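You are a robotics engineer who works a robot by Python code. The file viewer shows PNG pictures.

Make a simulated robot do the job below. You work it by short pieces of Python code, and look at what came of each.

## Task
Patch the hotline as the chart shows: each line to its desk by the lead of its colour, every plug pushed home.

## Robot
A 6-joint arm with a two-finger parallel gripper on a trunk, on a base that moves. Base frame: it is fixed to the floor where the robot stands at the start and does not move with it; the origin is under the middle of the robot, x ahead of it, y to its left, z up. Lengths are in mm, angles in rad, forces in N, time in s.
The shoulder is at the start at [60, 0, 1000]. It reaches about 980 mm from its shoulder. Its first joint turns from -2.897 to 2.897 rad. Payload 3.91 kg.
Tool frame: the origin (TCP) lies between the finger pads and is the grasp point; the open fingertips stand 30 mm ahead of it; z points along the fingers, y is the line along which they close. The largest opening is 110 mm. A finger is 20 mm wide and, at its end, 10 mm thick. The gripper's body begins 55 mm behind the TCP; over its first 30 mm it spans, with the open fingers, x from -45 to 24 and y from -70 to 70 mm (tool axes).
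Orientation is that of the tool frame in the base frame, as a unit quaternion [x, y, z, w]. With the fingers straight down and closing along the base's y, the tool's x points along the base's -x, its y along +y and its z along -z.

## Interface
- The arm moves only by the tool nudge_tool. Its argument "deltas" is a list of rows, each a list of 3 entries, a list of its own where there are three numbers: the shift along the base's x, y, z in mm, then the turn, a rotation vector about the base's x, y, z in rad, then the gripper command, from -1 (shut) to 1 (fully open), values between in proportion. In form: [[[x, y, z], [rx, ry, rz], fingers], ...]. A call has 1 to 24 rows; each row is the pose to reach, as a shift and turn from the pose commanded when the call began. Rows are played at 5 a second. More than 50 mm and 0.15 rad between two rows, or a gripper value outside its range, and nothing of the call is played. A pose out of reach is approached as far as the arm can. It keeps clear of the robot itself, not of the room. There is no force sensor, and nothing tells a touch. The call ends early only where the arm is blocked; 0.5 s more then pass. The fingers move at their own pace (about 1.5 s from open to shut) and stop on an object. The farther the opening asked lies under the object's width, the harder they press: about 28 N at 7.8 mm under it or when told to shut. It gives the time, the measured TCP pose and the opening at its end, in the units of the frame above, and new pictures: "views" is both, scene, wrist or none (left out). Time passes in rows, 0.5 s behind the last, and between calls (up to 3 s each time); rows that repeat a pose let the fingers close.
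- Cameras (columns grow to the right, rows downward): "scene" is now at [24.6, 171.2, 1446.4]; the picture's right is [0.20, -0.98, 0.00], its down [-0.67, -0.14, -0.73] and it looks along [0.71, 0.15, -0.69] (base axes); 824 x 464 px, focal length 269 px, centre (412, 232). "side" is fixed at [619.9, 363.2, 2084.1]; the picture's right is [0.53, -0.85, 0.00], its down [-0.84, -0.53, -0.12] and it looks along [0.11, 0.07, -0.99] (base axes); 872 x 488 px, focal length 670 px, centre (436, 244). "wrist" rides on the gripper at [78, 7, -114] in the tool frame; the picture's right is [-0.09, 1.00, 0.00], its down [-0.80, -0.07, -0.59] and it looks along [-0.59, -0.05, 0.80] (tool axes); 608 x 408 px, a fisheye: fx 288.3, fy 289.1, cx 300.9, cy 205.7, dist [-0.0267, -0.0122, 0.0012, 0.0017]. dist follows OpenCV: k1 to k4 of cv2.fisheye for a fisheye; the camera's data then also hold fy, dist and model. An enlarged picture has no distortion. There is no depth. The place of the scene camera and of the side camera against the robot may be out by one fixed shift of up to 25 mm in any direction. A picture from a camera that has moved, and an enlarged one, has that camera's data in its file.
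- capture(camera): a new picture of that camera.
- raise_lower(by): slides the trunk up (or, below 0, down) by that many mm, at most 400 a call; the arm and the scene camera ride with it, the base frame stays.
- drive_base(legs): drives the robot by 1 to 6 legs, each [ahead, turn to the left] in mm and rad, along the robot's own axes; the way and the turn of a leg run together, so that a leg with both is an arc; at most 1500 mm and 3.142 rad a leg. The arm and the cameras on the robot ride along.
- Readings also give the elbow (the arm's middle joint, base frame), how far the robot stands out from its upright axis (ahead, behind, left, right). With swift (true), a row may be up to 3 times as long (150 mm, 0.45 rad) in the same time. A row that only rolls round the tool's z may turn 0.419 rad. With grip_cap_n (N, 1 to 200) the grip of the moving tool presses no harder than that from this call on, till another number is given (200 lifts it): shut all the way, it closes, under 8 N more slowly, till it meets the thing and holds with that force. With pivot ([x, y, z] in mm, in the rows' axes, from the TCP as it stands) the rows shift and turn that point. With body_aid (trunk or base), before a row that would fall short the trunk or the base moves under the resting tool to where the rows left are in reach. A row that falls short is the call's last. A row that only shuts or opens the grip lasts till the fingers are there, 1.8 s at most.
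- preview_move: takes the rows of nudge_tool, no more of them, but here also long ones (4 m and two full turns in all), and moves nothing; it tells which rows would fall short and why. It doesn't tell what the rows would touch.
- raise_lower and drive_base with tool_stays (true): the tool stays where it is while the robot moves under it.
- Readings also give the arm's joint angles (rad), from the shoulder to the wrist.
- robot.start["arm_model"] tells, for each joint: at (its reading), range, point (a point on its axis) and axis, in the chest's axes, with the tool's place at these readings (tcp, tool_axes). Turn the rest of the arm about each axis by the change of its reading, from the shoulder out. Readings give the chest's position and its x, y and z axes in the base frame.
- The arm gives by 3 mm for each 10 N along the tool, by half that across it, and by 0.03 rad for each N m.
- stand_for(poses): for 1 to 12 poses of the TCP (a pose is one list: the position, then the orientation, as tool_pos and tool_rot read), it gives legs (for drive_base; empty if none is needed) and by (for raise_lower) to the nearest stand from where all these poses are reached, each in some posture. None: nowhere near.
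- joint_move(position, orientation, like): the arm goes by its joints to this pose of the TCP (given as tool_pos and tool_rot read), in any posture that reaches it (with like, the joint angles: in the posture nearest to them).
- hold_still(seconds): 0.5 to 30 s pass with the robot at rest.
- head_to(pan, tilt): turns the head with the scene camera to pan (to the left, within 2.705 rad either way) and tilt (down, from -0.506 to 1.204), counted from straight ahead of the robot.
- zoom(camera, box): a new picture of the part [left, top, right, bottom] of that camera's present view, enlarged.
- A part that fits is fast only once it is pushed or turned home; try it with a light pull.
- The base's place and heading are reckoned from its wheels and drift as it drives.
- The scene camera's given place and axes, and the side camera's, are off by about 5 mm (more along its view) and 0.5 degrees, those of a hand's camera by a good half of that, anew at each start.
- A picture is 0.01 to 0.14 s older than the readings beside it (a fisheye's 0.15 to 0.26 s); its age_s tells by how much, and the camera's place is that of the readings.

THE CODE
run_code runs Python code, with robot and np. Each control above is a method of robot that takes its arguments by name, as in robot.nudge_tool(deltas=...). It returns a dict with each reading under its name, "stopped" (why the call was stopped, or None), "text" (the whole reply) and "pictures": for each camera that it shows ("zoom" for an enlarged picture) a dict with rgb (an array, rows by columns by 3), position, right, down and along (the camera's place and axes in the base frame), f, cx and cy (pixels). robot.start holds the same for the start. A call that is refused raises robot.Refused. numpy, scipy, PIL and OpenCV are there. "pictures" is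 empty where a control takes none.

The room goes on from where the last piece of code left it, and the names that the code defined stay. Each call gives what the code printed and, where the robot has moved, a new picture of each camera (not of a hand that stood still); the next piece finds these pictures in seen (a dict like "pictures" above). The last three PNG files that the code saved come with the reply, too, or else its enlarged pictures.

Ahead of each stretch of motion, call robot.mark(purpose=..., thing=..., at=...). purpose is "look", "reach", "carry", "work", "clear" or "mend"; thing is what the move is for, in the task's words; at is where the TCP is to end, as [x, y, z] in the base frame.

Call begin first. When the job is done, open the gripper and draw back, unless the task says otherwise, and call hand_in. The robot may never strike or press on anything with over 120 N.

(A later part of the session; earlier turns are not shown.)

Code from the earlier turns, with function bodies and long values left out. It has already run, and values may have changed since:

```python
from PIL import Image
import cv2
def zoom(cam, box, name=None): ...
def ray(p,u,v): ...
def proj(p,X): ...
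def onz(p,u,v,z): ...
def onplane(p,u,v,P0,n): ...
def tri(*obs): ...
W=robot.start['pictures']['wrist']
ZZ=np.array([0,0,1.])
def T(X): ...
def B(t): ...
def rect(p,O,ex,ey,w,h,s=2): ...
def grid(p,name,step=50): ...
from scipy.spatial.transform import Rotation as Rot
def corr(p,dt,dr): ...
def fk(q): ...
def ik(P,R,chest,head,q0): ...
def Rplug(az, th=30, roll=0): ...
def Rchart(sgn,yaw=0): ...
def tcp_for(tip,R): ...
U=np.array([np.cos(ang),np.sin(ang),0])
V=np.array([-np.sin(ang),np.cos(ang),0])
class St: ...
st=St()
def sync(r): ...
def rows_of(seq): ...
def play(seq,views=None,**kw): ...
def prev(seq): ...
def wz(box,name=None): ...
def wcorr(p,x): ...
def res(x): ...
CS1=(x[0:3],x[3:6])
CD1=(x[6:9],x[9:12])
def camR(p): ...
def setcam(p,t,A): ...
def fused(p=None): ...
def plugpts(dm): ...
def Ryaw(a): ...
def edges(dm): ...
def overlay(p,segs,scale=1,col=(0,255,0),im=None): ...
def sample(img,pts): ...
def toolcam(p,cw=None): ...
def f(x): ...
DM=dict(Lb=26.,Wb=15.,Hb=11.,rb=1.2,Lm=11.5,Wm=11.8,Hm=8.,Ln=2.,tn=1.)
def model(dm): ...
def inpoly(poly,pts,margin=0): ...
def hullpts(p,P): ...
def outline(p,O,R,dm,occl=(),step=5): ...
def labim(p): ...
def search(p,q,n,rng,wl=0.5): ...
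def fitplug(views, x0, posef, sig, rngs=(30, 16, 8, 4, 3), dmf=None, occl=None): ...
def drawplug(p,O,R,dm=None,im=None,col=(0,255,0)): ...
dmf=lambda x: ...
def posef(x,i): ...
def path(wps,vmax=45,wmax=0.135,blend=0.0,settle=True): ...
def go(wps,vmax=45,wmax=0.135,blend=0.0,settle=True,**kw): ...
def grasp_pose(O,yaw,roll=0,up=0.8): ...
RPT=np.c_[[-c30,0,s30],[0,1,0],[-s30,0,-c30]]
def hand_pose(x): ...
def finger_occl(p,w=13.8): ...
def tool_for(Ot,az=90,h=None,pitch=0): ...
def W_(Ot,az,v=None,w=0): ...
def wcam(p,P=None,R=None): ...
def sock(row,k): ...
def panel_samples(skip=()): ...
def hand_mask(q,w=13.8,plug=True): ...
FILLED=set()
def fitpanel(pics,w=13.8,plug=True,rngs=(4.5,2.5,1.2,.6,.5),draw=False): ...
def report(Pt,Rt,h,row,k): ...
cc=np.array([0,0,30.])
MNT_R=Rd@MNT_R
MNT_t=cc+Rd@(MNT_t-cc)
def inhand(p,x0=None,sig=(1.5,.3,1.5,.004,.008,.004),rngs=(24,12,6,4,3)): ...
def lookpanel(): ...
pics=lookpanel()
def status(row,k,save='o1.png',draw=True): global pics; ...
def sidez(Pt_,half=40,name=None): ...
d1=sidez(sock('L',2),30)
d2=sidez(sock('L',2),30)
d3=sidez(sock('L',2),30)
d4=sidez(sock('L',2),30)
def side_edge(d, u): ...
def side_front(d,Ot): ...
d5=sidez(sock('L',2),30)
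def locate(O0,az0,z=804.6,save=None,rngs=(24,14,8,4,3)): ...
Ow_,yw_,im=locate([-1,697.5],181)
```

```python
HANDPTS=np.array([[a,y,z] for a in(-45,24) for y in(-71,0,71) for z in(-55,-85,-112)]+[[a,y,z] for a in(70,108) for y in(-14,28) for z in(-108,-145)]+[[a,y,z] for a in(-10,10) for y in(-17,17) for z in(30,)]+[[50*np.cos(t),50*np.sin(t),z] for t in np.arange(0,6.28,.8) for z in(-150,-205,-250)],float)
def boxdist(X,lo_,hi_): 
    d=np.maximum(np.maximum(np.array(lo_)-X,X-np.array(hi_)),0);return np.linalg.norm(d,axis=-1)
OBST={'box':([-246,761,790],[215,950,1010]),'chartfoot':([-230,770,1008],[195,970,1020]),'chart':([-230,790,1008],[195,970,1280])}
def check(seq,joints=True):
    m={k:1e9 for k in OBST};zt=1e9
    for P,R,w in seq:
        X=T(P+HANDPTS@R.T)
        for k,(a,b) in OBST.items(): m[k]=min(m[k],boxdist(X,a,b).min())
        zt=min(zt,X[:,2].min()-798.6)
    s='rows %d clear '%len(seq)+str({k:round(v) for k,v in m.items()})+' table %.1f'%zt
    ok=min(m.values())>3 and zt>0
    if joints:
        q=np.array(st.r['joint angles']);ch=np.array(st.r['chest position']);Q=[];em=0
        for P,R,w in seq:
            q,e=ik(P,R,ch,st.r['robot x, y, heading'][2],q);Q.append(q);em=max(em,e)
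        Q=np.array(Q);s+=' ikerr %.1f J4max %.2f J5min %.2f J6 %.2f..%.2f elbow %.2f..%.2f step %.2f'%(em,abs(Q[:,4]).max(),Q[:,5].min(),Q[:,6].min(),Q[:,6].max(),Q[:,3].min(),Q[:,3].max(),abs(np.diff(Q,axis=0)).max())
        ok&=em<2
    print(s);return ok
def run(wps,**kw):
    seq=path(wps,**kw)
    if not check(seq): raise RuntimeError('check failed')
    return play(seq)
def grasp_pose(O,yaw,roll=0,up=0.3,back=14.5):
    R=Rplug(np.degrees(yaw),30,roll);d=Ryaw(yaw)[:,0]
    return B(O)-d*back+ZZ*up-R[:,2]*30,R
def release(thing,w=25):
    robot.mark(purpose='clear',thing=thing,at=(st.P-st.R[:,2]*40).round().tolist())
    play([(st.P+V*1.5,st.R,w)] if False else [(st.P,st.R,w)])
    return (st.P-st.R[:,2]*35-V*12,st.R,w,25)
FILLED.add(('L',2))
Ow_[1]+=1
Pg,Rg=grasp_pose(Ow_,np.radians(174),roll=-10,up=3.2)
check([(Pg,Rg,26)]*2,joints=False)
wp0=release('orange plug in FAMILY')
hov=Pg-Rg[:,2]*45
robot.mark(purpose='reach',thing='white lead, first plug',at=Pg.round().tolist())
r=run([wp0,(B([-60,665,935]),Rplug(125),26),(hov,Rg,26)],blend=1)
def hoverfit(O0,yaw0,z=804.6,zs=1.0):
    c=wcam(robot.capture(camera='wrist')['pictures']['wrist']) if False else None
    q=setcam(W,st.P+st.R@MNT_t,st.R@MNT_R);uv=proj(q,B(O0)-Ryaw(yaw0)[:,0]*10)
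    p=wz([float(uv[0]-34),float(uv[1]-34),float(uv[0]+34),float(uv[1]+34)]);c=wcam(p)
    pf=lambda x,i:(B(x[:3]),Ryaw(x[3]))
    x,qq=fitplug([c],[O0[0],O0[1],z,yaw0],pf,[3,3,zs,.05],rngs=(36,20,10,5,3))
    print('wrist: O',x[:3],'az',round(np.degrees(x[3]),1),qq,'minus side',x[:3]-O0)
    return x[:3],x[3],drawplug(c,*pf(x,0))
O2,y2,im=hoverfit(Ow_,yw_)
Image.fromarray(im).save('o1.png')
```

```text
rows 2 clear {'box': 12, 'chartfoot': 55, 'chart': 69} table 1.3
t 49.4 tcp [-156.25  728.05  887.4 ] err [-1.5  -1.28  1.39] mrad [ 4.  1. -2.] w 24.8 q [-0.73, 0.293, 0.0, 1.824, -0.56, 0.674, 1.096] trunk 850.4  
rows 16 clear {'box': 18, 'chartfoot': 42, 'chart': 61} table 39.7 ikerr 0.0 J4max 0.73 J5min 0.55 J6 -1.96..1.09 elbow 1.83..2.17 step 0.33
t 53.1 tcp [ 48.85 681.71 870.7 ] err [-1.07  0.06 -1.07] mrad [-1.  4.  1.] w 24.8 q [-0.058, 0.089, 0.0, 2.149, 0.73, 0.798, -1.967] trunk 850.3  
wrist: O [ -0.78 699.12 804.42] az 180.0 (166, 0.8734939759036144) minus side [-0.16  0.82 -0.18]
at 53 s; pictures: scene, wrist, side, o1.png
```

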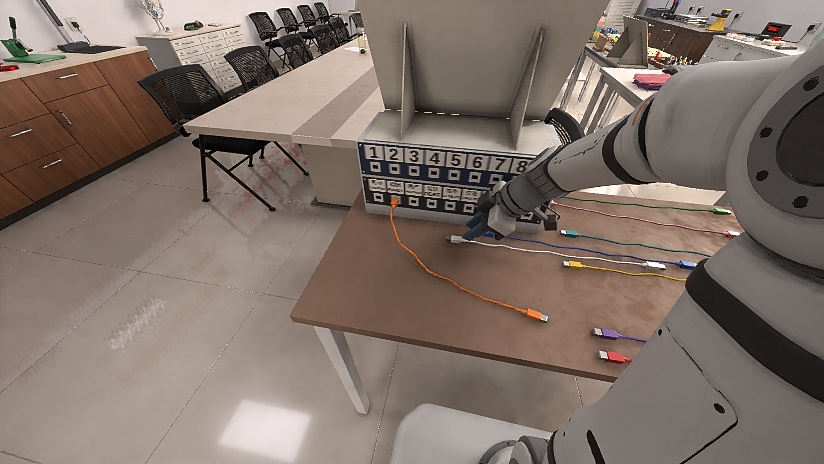

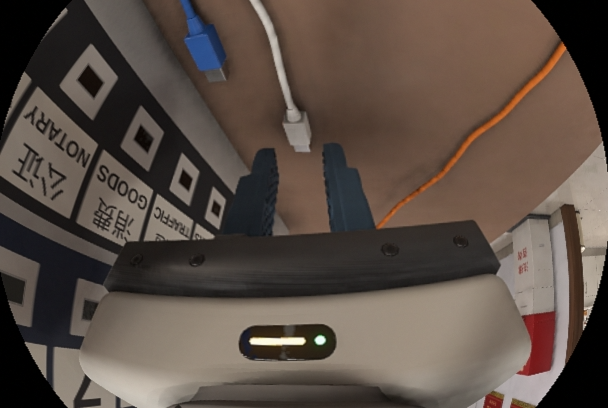

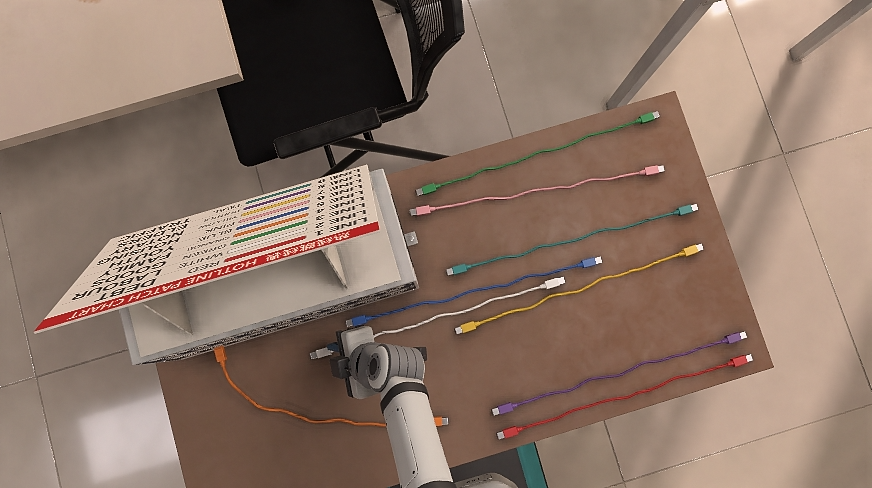

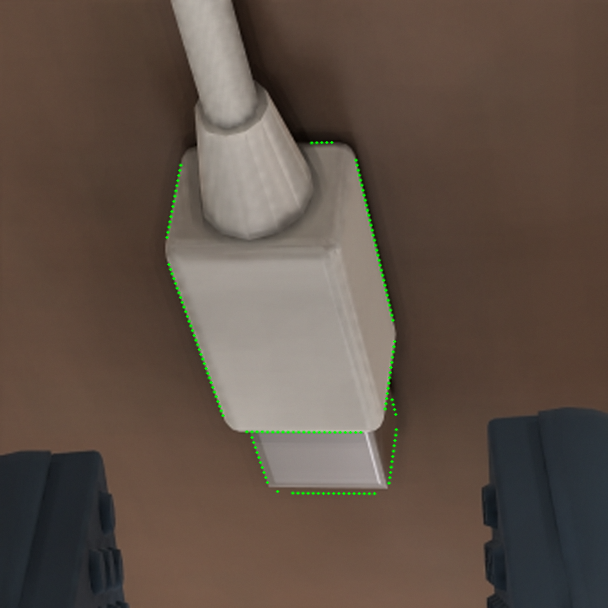

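```python
DM['tn']=1.6
def grab(Pg,Rg,w=26):
    go([(Pg-Rg[:,2]*12,Rg,w),(Pg,Rg,w-1,10)],vmax=25,settle=False)
    r=play([(Pg,Rg,0)])
    if not 13.0<r['gripper_width']<14.6: raise RuntimeError('odd width')
def inhand(p,hgt=-0.3,sh=.35,along=14.5,rngs=(24,12,6,4,3),x0=None):
    q=toolcam(p)
    pf=lambda x,i:hand_pose(np.r_[cc+RPT@x[:3],x[3:]])
    x,qq=fitplug([q],[along,0,hgt,0,0,0] if x0 is None else x0,pf,[2.5,.25,sh*.35,.002,.003,.002],rngs=rngs)
    h=np.r_[cc+RPT@x[:3],x[3:]];print('in hand',x[:3],(x[3:]*1000).round(),qq)
    return h,drawplug(q,*hand_pose(h))
Pg,Rg=grasp_pose(O2,np.radians(174),roll=-10,up=3.2)
grab(Pg,Rg)
st.h,im0=inhand(wz([262,132,342,222]),hgt=-2.0,sh=1)
def pre(row,k,gap=7): return sock(row,k)-[0,13.5+gap,0]
robot.mark(purpose='carry',thing='white lead to the LABOUR desk socket',at=tool_for(sock('L',1))[0].round().tolist())
p1=pre('L',1)
r=run([(Pg-Rg[:,2]*30-V*5,Rg,0,22),W_([-70,660,890],155),W_([-212,628,885],115),W_([-203,700,864],92),W_(p1,90,20)],vmax=40,blend=1.0)
def measure(row,k,hgt=-0.3,sh=.35):
    global pics
    pics=lookpanel()
    x0=np.r_[RPT.T@(st.h[:3]-cc),0,0,0];x0[1]=0
    h,_=inhand(pics[0],x0=x0,sh=sh,rngs=(14,8,4,3));st.h=h
    (Pt,Rt),x,q,ims=fitpanel(pics,draw=True)
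    O,R=hand_pose(h);Ow=T(Pt+Rt@O)
    d=sidez(Ow,30);vs=side_front(d,Ow)+761-(760.05+.0016*(Ow[0]+155))
    cam=T(Pt+Rt@MNT_t);rd=Ow+[0,0,5]-cam;rd/=rd[1]
    print('fit',q,'true-cmd',T(Pt-st.P),'side minus wrist v',round(vs-Ow[1],2))
    if abs(vs-Ow[1])<2.5:
        st.h=h.copy();st.h[:3]+=Rt.T@B(rd*(vs-Ow[1]));print('in hand now',RPT.T@(st.h[:3]-cc))
    Ow,Rw=report(Pt,Rt,st.h,row,k)
    st.free=T(Pt-st.P);st.nose=T(Ow+Rw[:,0]*13.5)-sock(row,k);st.rv=T(Rot.from_matrix(Rw@Ryaw(np.pi/2).T).as_rotvec())
    a=drawplug(toolcam(pics[0]),*hand_pose(st.h),im=ims[0])[20:560,120:480]
    s_=sock(row,k);b=rect(d,B([s_[0]-25,772,s_[2]+5]),U,-V,50,67.5,8)
    return np.hstack([a,b])
im=measure('L',1,sh=1)
Image.fromarray(np.hstack([im0[20:560,120:480],im])).save('o1.png')
```

```text
t 54.3 tcp [ 27.74 691.59 835.2 ] err [-0.35  0.04  1.99] mrad [0. 5. 1.] w 24.8 q [-0.11, 0.171, 0.0, 2.164, 0.808, 0.698, -2.026] trunk 850.4  
t 54.8 tcp [ 27.67 691.66 835.4 ] err [-0.42  0.11  2.19] mrad [-1.  4.  1.] w 14.3 q [-0.11, 0.171, 0.0, 2.164, 0.808, 0.698, -2.026] trunk 850.4  
in hand [11.66  0.68 -2.04] [ 0. -0. -0.] (151, 0.423841059602649)
rows 18 clear {'box': 15, 'chartfoot': 47, 'chart': 66} table 11.2 ikerr 0.0 J4max 0.78 J5min 0.51 J6 -2.01..1.18 elbow 1.74..2.17 step 0.40
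t 58.6 tcp [-203.14  714.42  889.  ] err [-1.63  0.58  1.58] mrad [-1.  2. -3.] w 14.2 q [-0.815, 0.346, 0.0, 1.738, -0.55, 0.754, 1.147] trunk 850.3  
in hand [13.47 -0.24 -2.33] [ 0.  2. -1.] (149, 0.46308724832214765)
fit (312, 1.0, 0.053) true-cmd [-0.76 -1.61  0.62] side minus wrist v -0.27
in hand now [13.19 -0.23 -2.18]
front-sock [  0.25 -20.6    0.46] nose-sock [ 0.31 -7.1   0.43] rot(u,v,z) mrad [-2.  1. -4.]
at 59 s; pictures: scene, wrist, side, o1.png
```

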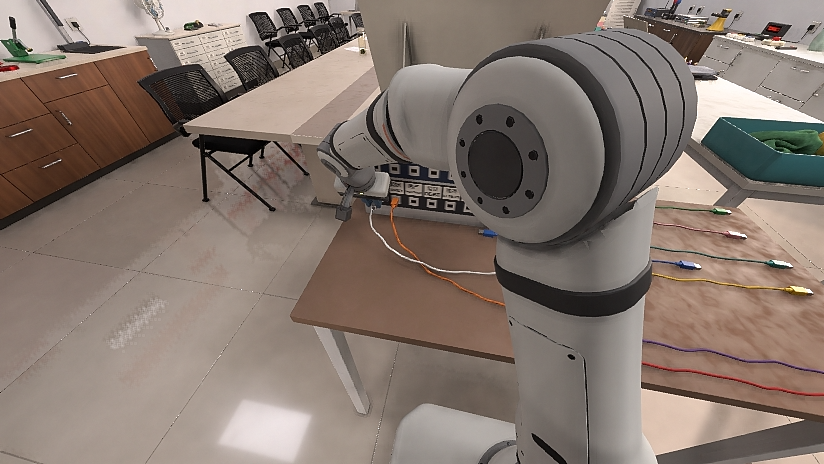

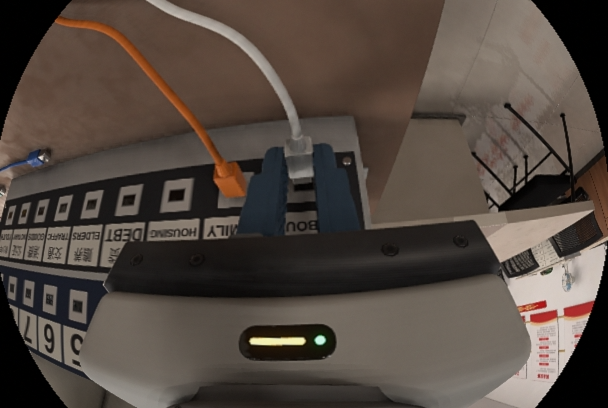

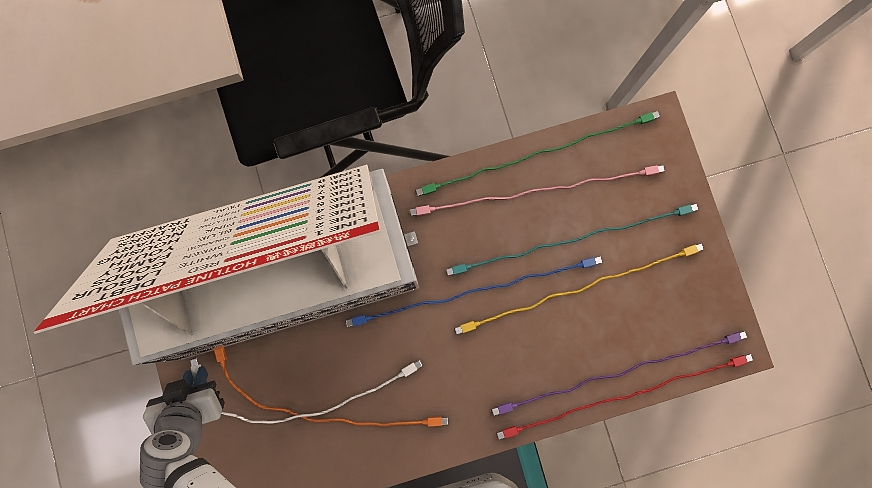

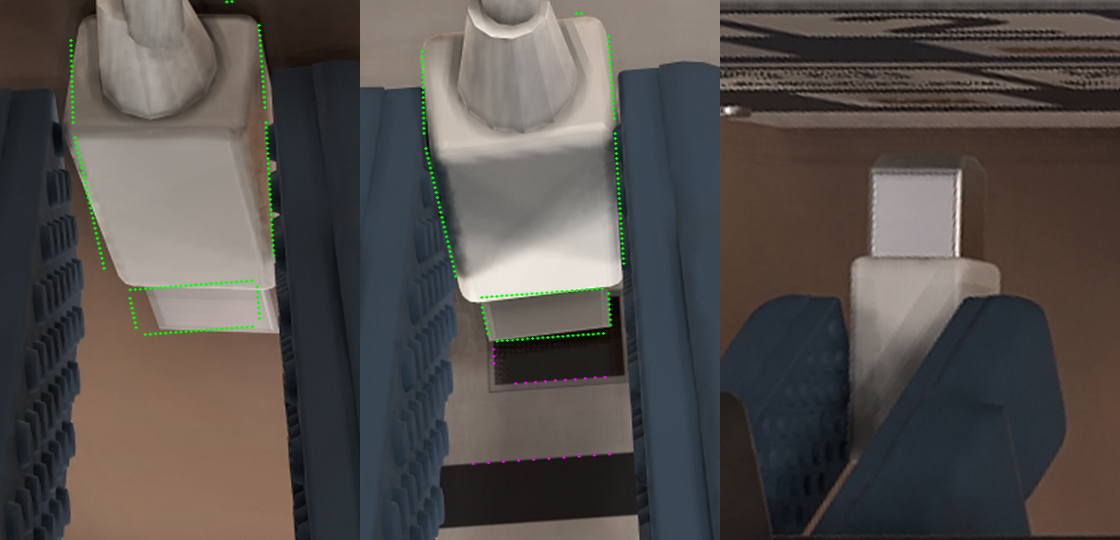

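```python
def sidegap(row,k):
    s_=sock(row,k);d=sidez(s_,30)
    g=(760.05+.0016*(s_[0]+155))-side_front(d,s_)
    return g,rect(d,B([s_[0]-22,768,s_[2]+5]),U,-V,44,45,6)
def where(row,k):
    global pics
    pics=lookpanel()
    (Pt,Rt),x,q,_=fitpanel(pics)
    O,R=hand_pose(st.h);f=T(Pt+Rt@O)-sock(row,k);dv=T(Pt-st.P)-st.free
    print('  front',f,'give',dv,q[:2]);return f,dv
def play(seq,views=None,quiet=False,**kw):
    i=0
    while i<len(seq):
        n=min(24,len(seq)-i)
        while n>1 and max(Rot.from_matrix(R@st.R.T).magnitude() for _,R,_ in seq[i:i+n])>3.1: n-=1
        ch=seq[i:i+n];i+=n
        r=robot.nudge_tool(deltas=rows_of(ch),**kw)
        st.P,st.R,st.w=ch[-1];st.r=r
        e=np.array(r['tool_pos'])-st.P
        print('t',r['t'],'tcp',T(r['tool_pos']).round(1),'err',T(e).round(1),'w',r['gripper_width'],'STOP' if r['stopped'] else '',r['stopped'] or '')
        if r['stopped']:
            print(r['text']);raise RuntimeError('stopped')
    return r
def insert(row,k,name):
    n=st.nose
    if abs(n[0])>3.5 or abs(n[2])>3.5 or not -12<n[1]<-3: raise RuntimeError('not lined up')
    robot.mark(purpose='work',thing='push home: '+name,at=(st.P+B([-n[0],13.5-n[1],-n[2]])).round().tolist())
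    P0=st.P+B([-n[0],0,-n[2]])
    go([(P0+V*(-n[1]-2.5),st.R,0,4),(P0+V*(-n[1]+6.0),st.R,0,4)])
    f,dv=where(row,k)
    if f[1]<-10.0: raise RuntimeError('did not enter')
    go([(st.P+B([np.clip(-f[0],-.5,.5)*0,-f[1]+dv[1]+5.3,0]),st.R,0)],vmax=4.5)
    f,dv=where(row,k);g,im1=sidegap(row,k);print('  gap',round(g,2))
    if not g<0.35:
        Image.fromarray(im1).save('o1.png');raise RuntimeError('gap')
    robot.mark(purpose='work',thing='light pull: '+name,at=(st.P+V*(dv[1]-2.5)).round().tolist())
    go([(st.P+V*(dv[1]-2.7),st.R,0)],vmax=7)
    f2,dv2=where(row,k);g2,im2=sidegap(row,k);print('  gap after pull',round(g2,2))
    Image.fromarray(np.hstack([im1,im2])).save('o1.png')
    if not g2<0.35 or f2[1]<f[1]-.5: raise RuntimeError('came loose')
    FILLED.add((row,k))
insert('L',1,'white plug in LABOUR')
```

```text
t 59.9 tcp [-201.9  724.9  887.9] err [-0.  -2.   0.9] w 14.2  
  front [-0.11 -9.12  0.08] give [ 0.01 -1.53  0.14] (272, 1.0)
t 61.2 tcp [-202.5  732.7  888.9] err [-0.6 -7.1  1.9] w 14.1  
  front [0.03 0.23 0.12] give [ 0.12 -4.81  0.45] (253, 1.0)
  gap -0.08
t 62.0 tcp [-203.3  733.6  888.4] err [-1.4  1.3  1.4] w 14.1  
  front [ 0.05  0.2  -0.02] give [ 0.2   2.14 -0.22] (253, 0.99)
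  gap after pull 0.02
at 62 s; pictures: scene, wrist, side, o1.png
```

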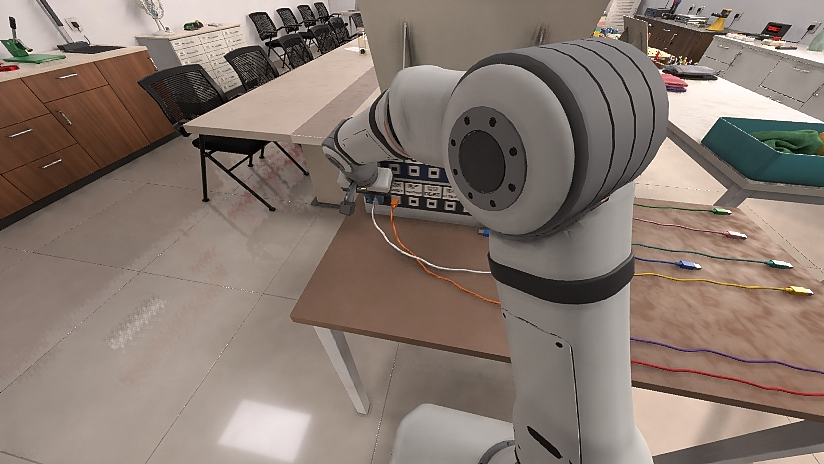

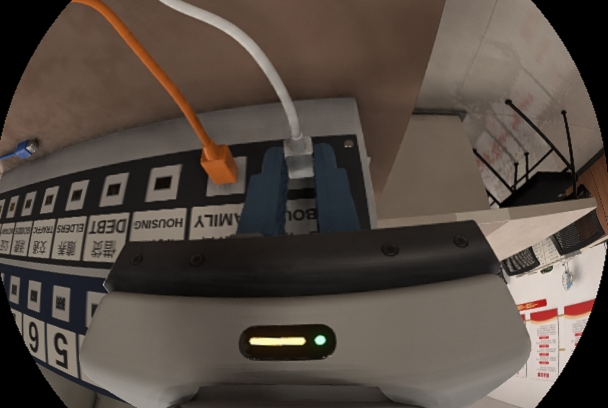

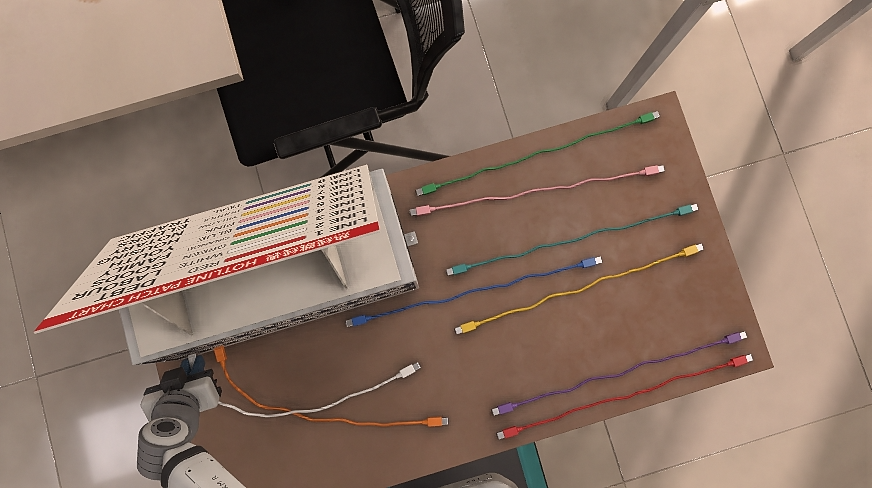

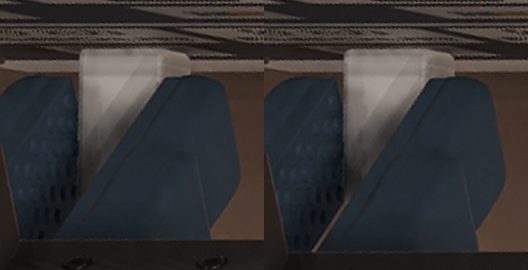

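```python
Op,yp,im1=locate([252,898],174)
Op[1]+=1
Pg,Rg=grasp_pose(Op,yp)
wp0=release('white plug in LABOUR')
robot.mark(purpose='reach',thing='pink lead, first plug',at=Pg.round().tolist())
r=run([wp0,(B([-100,660,960]),Rplug(110),24),(B([270,670,970]),Rplug(150),24),(B([345,800,930]),Rplug(170),24),(Pg-Rg[:,2]*45,Rg,23)],blend=1.2)
O2,y2,im=hoverfit(Op,yp)
Image.fromarray(np.hstack([im,cv2.resize(im1[92:396,284:588],(608,608))])[::2,::2]).save('o1.png')
```

```text
side: O [252.38 902.92] az 173.4 (45, 0.8888888888888888)
t 62.6 tcp [-202.1  732.4  888.9] err [-0.2  0.1  1.9] w 25.1  
rows 22 clear {'box': 15, 'chartfoot': 46, 'chart': 63} table 40.3 ikerr 0.0 J4max 0.57 J5min 0.64 J6 -1.98..1.11 elbow 1.05..2.13 step 0.34
t 67.6 tcp [303.2 897.2 869.9] err [-0.8 -0.8  0. ] w 23.4  
wrist: O [251.62 902.8  805.74] az 173.4 (156, 0.8782051282051282) minus side [-0.76 -1.12  1.14]
at 68 s; pictures: scene, wrist, side, o1.png
```

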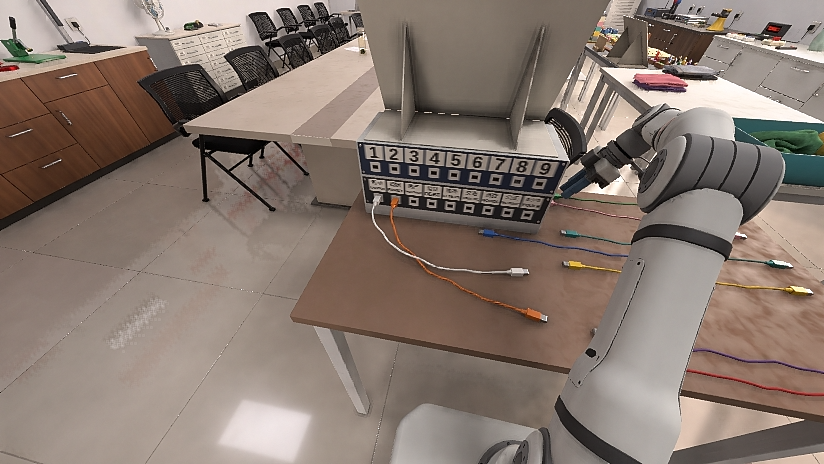

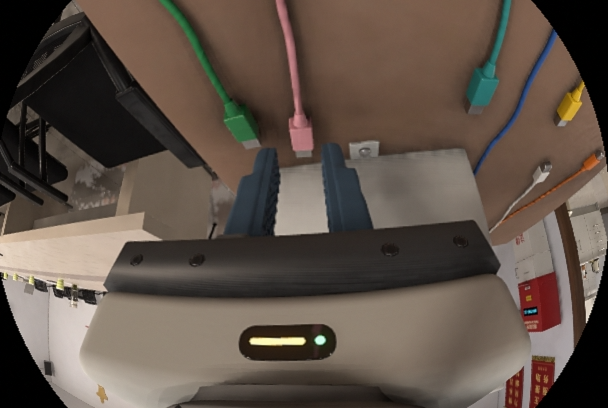

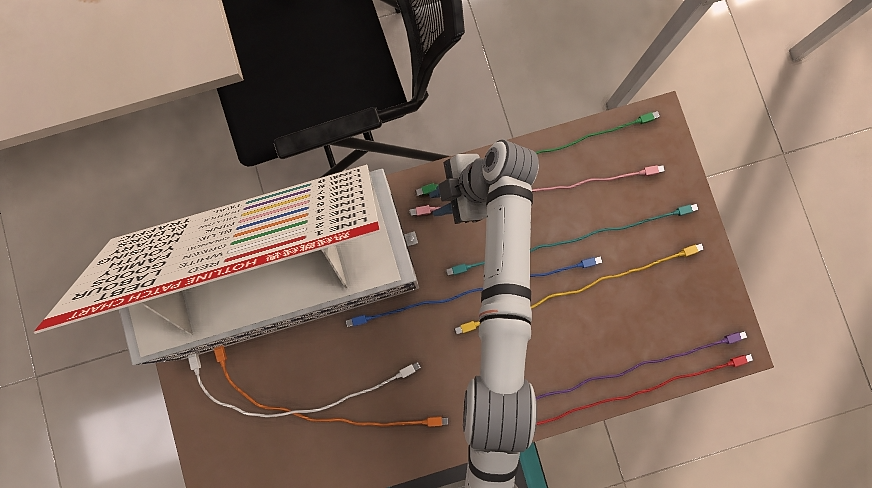

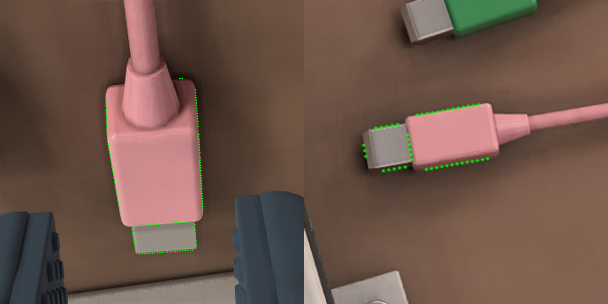

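```python
O2[2]=805.2
Pg,Rg=grasp_pose(O2,y2)
grab(Pg,Rg,23)
st.h=np.r_[cc+RPT@[14.5,0,-.3],0,0,0]
robot.mark(purpose='carry',thing='pink lead to the HOUSING desk socket',at=tool_for(sock('L',3))[0].round().tolist())
r=run([(Pg+ZZ*35+U*8,Rg,0,25),W_([330,840,968],172)],vmax=40,blend=1,settle=False)
def trunk(by,stays=False):
    z0=st.r['chest position'][2]
    r=robot.raise_lower(by=by,tool_stays=stays) if stays else robot.raise_lower(by=by)
    if not stays: st.P=st.P+ZZ*(r['chest position'][2]-z0)
    st.r=r;print('t',r['t'],'trunk',r['chest position'][2],'tcp',T(r['tool_pos']),'err',T(np.array(r['tool_pos'])-st.P),r['stopped'])
trunk(280)
```

```text
t 68.9 tcp [280.  900.5 831.1] err [-0.9  1.1 -0.4] w 22.8  
t 69.7 tcp [280.3 900.2 831.1] err [-0.6  0.8 -0.4] w 14.0  
rows 7 clear {'box': 43, 'chartfoot': 99, 'chart': 99} table 15.0 ikerr 0.0 J4max 0.52 J5min 1.39 J6 -1.93..-1.89 elbow 0.97..1.12 step 0.07
t 71.6 tcp [360.6 836.6 993.8] err [ 1.4  0.7 -0.5] w 14.0  
t 75.7 trunk 1131.1 tcp [ 360.06  835.12 1273.6 ] err [ 0.85 -0.78 -1.18] None
at 76 s; pictures: scene, wrist, side
```

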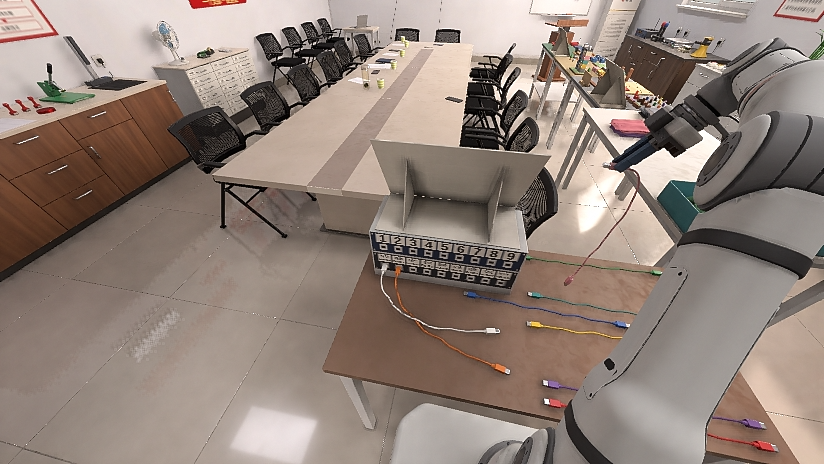

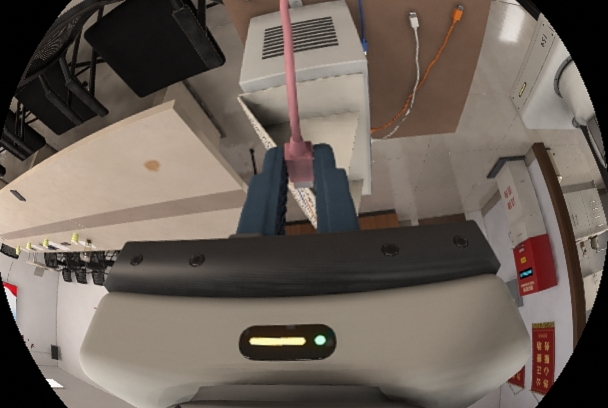

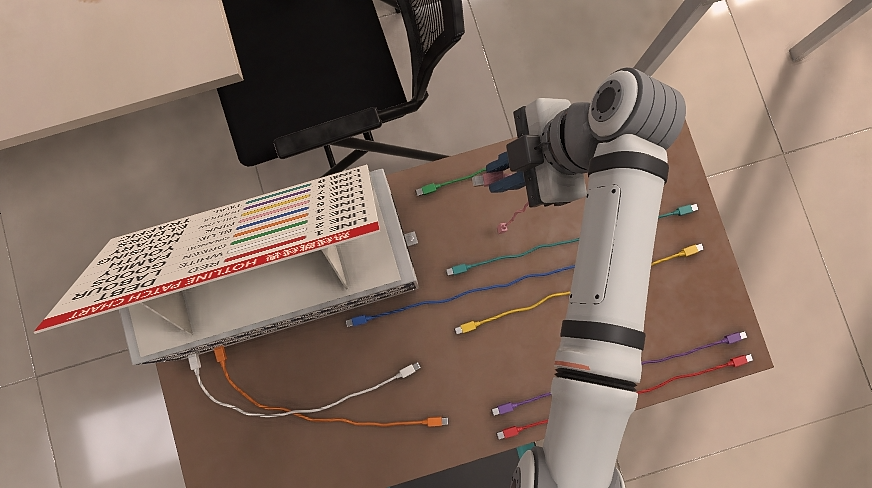

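```python
s_=corr(zoom('scene',[520,250,620,306]),*CS1);d_=corr(zoom('side',[450,198,560,260]),*CD1)
print(T(tri((corr(seen['scene'],*CS1),567,286),(corr(seen['side'],*CD1),503,228))[0]))
Image.fromarray(np.hstack([s_['rgb'][::2,::2],d_['rgb'][:464:2,::2]])).save('o1.png')
```

```text
[401.78 823.59 815.79]
at 79 s; pictures: o1.png
```

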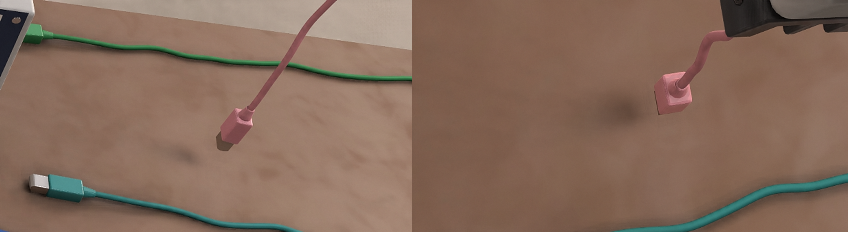

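```python
r=run([W_([331,820,1264],173,12),W_([335,590,1264],177,26),W_([330,566,1258],178,12),W_([295,563,1232],178,16),W_([190,563,1150],178,32),W_([20,568,1010],170),W_([-150,590,915],125),W_([-115,690,870],95),W_(pre('L',3),90,20)],vmax=40,blend=1.0)
```

```text
rows 41 clear {'box': 26, 'chartfoot': 68, 'chart': 85} table 56.1 ikerr 54.5 J4max 2.86 J5min -0.33 J6 -2.96..-0.62 elbow 0.98..2.57 step 1.78
Traceback (most recent call last):
  File "code52", line 2, in <module>
    r=run([W_([331,820,1264],173,12),W_([335,590,1264],177,26),W_([330,566,1258],178,12),W_([295,563,1232],178,16),W_([190,563,1150],178,32),W_([20,568,1010],170),W_([-150,590,915],125),W_([-115,690,870],95),W_(pre('L',3),90,20)],vmax=40,blend=1.0)
  File "code46", line 23, in run
    if not check(seq): raise RuntimeError('check failed')
                       ^^^^^^^^^^^^^^^^^^^^^^^^^^^^^^^^^^
RuntimeError: check failed
at 79 s; pictures: none, as the robot has not moved
```

```python
r=run([W_([331,820,1264],173,12),W_([335,590,1264],177,26),W_([330,566,1258],178,12),W_([295,563,1232],178,16),W_([190,563,1150],178,32),W_([90,565,1075],172)],vmax=40,blend=1.0,settle=False)
trunk(-280,stays=True)
```

```text
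rows 24 clear {'box': 186, 'chartfoot': 187, 'chart': 139} table 271.7 ikerr 0.0 J4max 0.70 J5min 0.88 J6 -2.34..-1.90 elbow 0.98..2.45 step 0.12
t 84.5 tcp [ 117.8  561.9 1102.3] err [-1.4  1.   1. ] w 14.0  
t 89.0 trunk 853.0 tcp [ 118.16  561.79 1103.6 ] err [-1.05  0.89  2.32] None
at 89 s; pictures: scene, wrist, side
```

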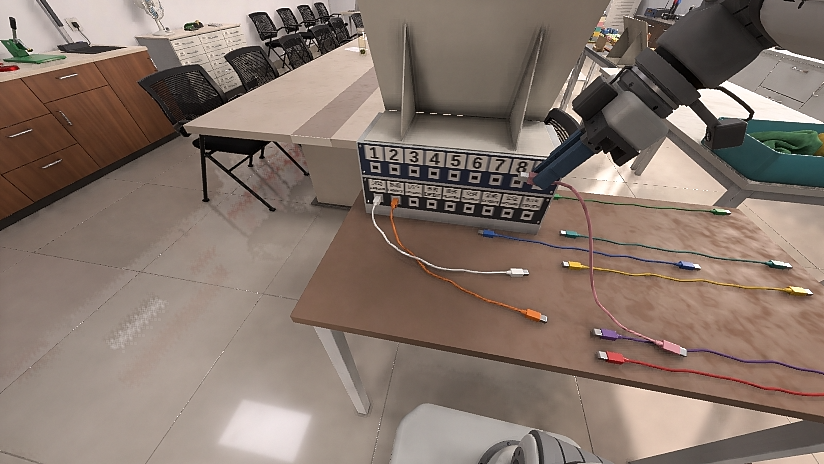

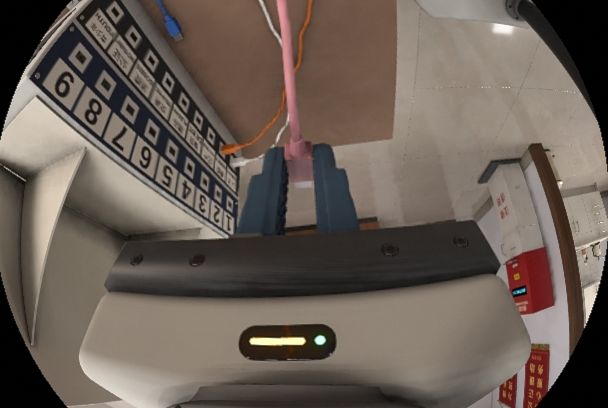

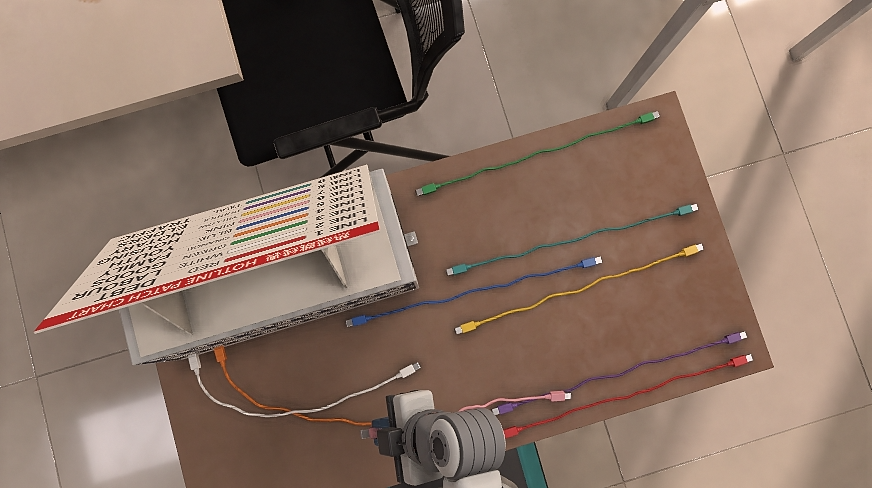

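```python
s_=corr(zoom('scene',[570,300,710,379]),*CS1);d_=corr(zoom('side',[450,355,600,439]),*CD1)
Image.fromarray(np.vstack([s_['rgb'],rect(d_,B([230,580,804]),U,-V,274.67,140,3)[:,:824]])).save('o1.png')
```

```text
at 89 s; pictures: o1.png
```

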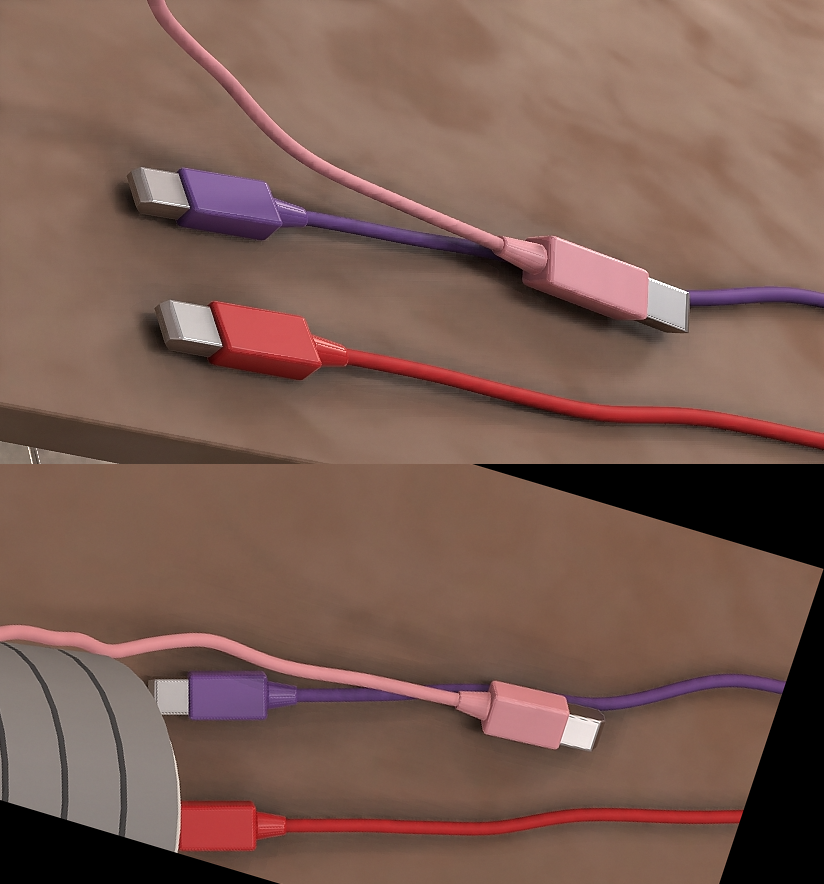

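```python
r=run([W_([60,670,1078],158,30),W_([-5,675,1070],150,25),W_([-80,605,990],140),W_([-140,600,915],120),W_([-115,690,870],95),W_(pre('L',3),90,20)],vmax=40,blend=0.8)
im=measure('L',3)
Image.fromarray(im).save('o1.png')
```

```text
rows 21 clear {'box': 26, 'chartfoot': 68, 'chart': 61} table 56.1 ikerr 0.0 J4max 0.55 J5min 0.59 J6 -1.56..1.04 elbow 1.72..2.16 step 0.36
t 93.4 tcp [-108.6  712.9  887.3] err [-0.6  1.9  1.6] w 14.0  
in hand [15.38  0.06 -0.3 ] [-0.  1.  1.] (145, 0.5793103448275863)
fit (494, 0.96, 0.053) true-cmd [-0.87  0.74  0.43] side minus wrist v -1.72
in hand now [13.66  0.14  0.61]
front-sock [ -1.12 -20.54   1.42] nose-sock [-1.13 -7.04  1.43] rot(u,v,z) mrad [1. 4. 1.]
at 94 s; pictures: scene, wrist, side, o1.png
```

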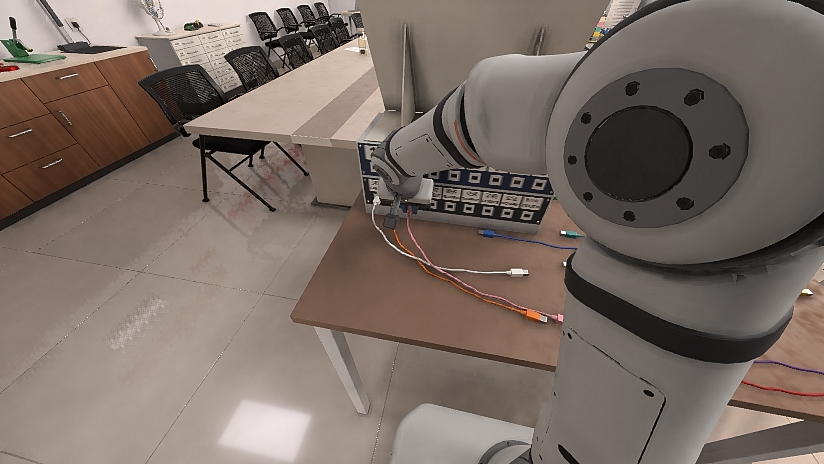

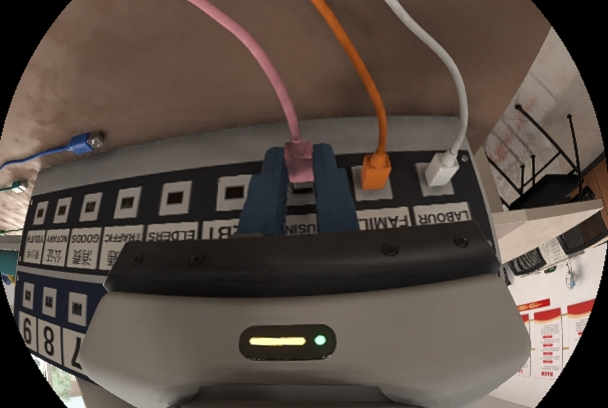

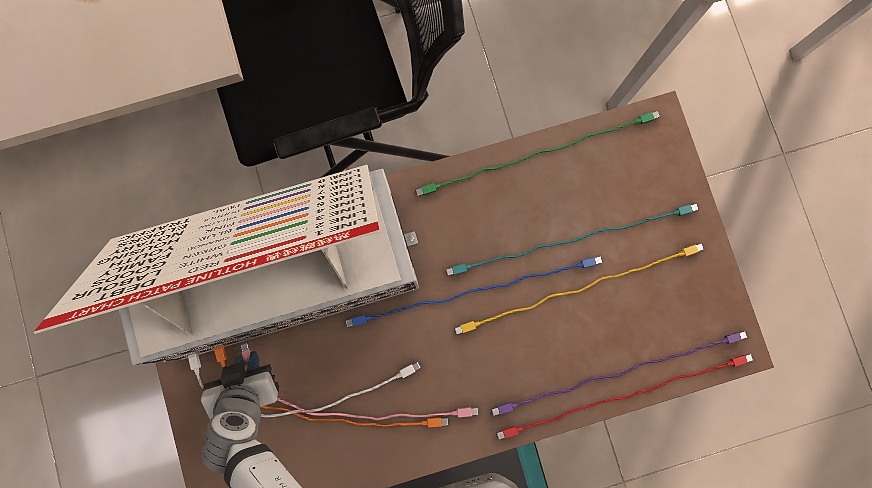

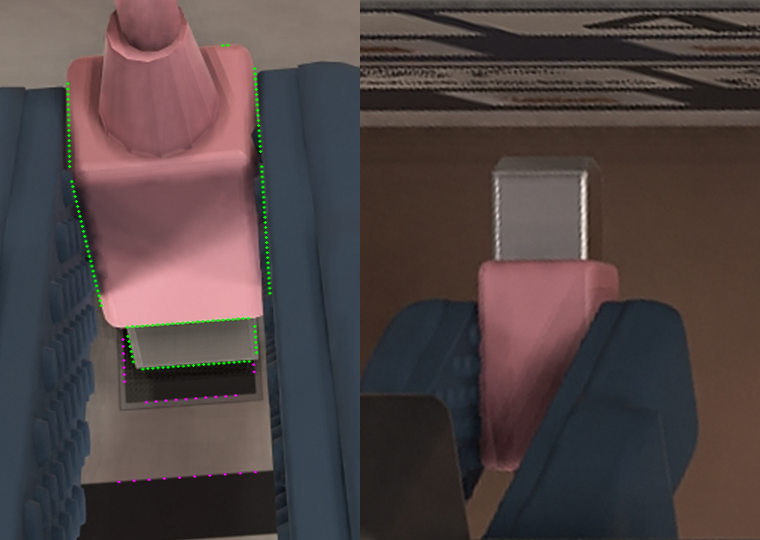

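```python
insert('L',3,'pink plug in HOUSING')
Ow2,yw2,im1=locate([183,630],13)
Image.fromarray(im1[100:390,250:620]).save('o2.png')
```

```text
t 95.2 tcp [-107.4  725.5  886.3] err [-0.5  1.5  2. ] w 14.0  
  front [-0.08 -8.28  0.14] give [-0.15 -0.65  0.3 ] (464, 0.95)
t 96.5 tcp [-108.2  733.6  886. ] err [-1.3 -3.4  1.7] w 14.0  
  front [0.16 0.15 0.22] give [ 0.15 -4.99  0.55] (485, 0.96)
  gap -0.12
t 97.2 tcp [-107.5  733.4  884.1] err [-0.6  4.1 -0.2] w 14.0  
  front [0.15 0.13 0.12] give [0.14 2.38 0.12] (486, 0.96)
  gap after pull -0.07
side: O [175.14 624.24] az 11.0 (48, 0.6875)
at 97 s; pictures: scene, wrist, side, o1.png, o2.png
```

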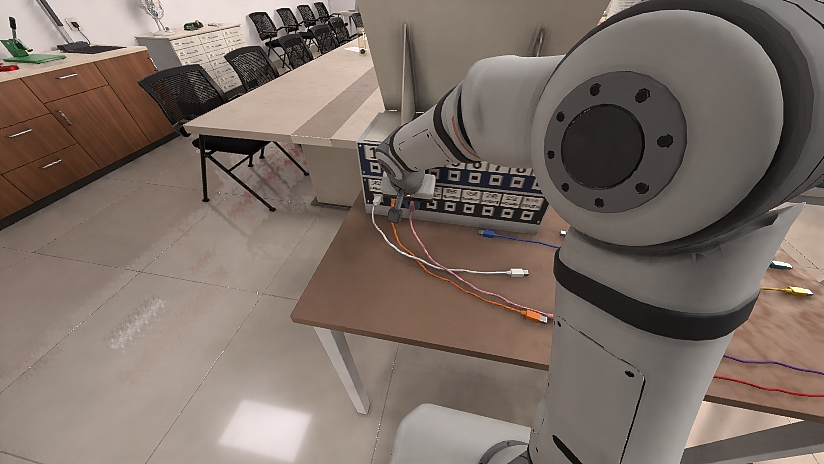

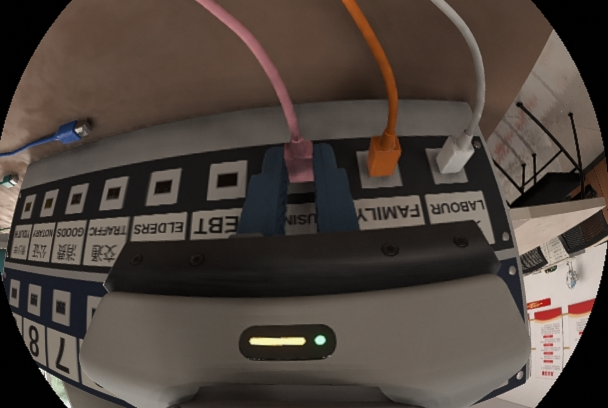

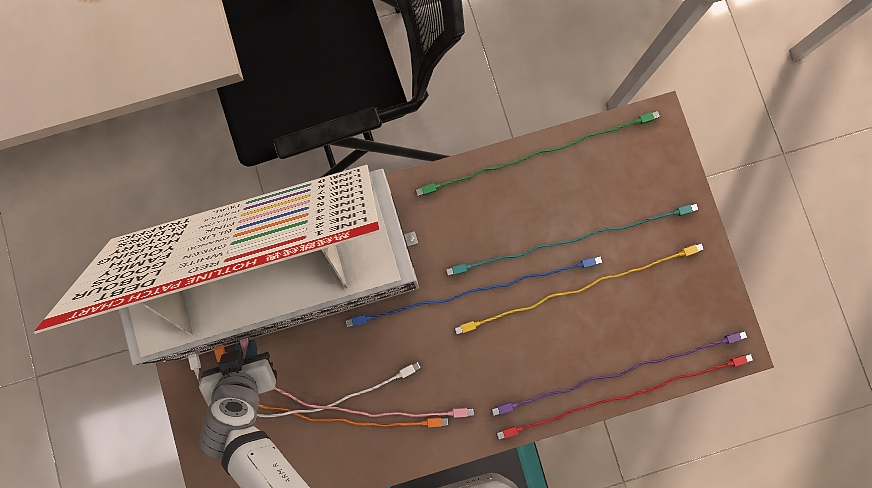

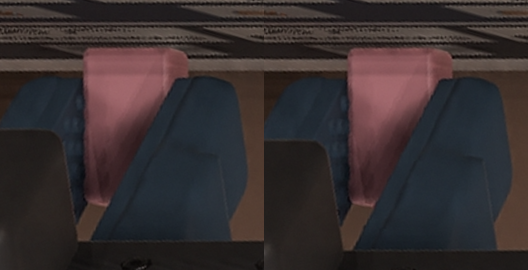

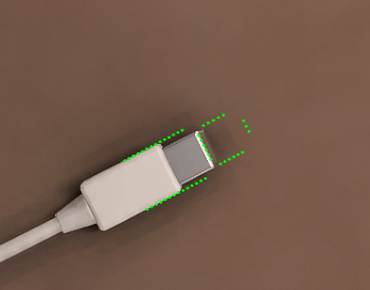

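```python
def locate(C0,az0,z=804.8):
    # C0: rough body centre (u,v)
    d=sidez([C0[0],C0[1],z],40)
    top=rect(d,B([C0[0]-50,C0[1]+50,z+4]),U,-V,100,100,4)
    lab=cv2.cvtColor(cv2.GaussianBlur(top.astype(np.float32)/255,(0,0),1),cv2.COLOR_RGB2Lab);bg=np.median(lab.reshape(-1,3),0)
    M=((np.linalg.norm(lab[...,1:]-bg[1:],axis=2)>14)|(lab[...,0]>bg[0]+16)).astype(np.uint8)
    M=cv2.morphologyEx(cv2.morphologyEx(M,cv2.MORPH_CLOSE,np.ones((3,3),np.uint8)),cv2.MORPH_OPEN,cv2.getStructuringElement(cv2.MORPH_ELLIPSE,(55,55)))
    n,L,stt,cen=cv2.connectedComponentsWithStats(M)
    i=1+np.argmin(np.linalg.norm(cen[1:]-200,axis=1));yy,xx=np.nonzero(L==i)
    c=np.array([C0[0]-50+(xx.mean()+.5)/4,C0[1]+50-(yy.mean()+.5)/4]);ev,evec=np.linalg.eigh(np.cov(xx,-yy));dv=evec[:,1]
    if dv@[np.cos(np.radians(az0)),np.sin(np.radians(az0))]<0: dv=-dv
    a=np.radians(az0)+(np.arctan2(dv[1],dv[0])-np.radians(az0)+np.pi)%(2*np.pi)-np.pi;O=c+dv*13
    pf=lambda x,i:(B([x[0],x[1],z]),Ryaw(x[2]))
    x,q=fitplug([d],[O[0],O[1],a],pf,[3,3,.1],rngs=(12,8,4,3))
    print('side: O',x[:2],'az',round(np.degrees(x[2]),1),q,'blob',O,round(stt[i,4]/16))
    cuv=proj(d,B([*c,z])).round().astype(int);im=np.pad(drawplug(d,*pf(x,0)),((152,152),(152,152),(0,0)))[cuv[1]:cuv[1]+304,cuv[0]:cuv[0]+304]
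    return np.r_[x[0],x[1]+.5,z],x[2],im
Ow2,yw2,im1=locate([152,620],13)
Pg,Rg=grasp_pose(Ow2,yw2)
wp0=release('pink plug in HOUSING')
robot.mark(purpose='reach',thing='white lead, second plug',at=Pg.round().tolist())
r=run([wp0,(B([-20,650,950]),Rplug(55),26),(Pg-Rg[:,2]*45,Rg,26)],blend=1.2)
O2,y2,im=hoverfit(Ow2,yw2)
Image.fromarray(np.hstack([im[::2,::2],im1])).save('o1.png')
```

```text
side: O [163.84 621.87] az 10.0 (45, 1.0) blob [165.05 622.21] 391
t 98.0 tcp [-106.6  731.8  885.3] err [0.3 2.5 1. ] w 25.1  
rows 15 clear {'box': 18, 'chartfoot': 57, 'chart': 73} table 40.5 ikerr 0.0 J4max 0.60 J5min 0.65 J6 0.99..2.13 elbow 1.92..2.18 step 0.13
t 101.3 tcp [112.7 615.3 869.9] err [ 0.1  2.  -0.2] w 25.1  
wrist: O [162.86 622.4  805.19] az 10.1 (158, 0.8417721518987342) minus side [-0.98  0.03  0.39]
at 101 s; pictures: scene, wrist, side, o1.png
```

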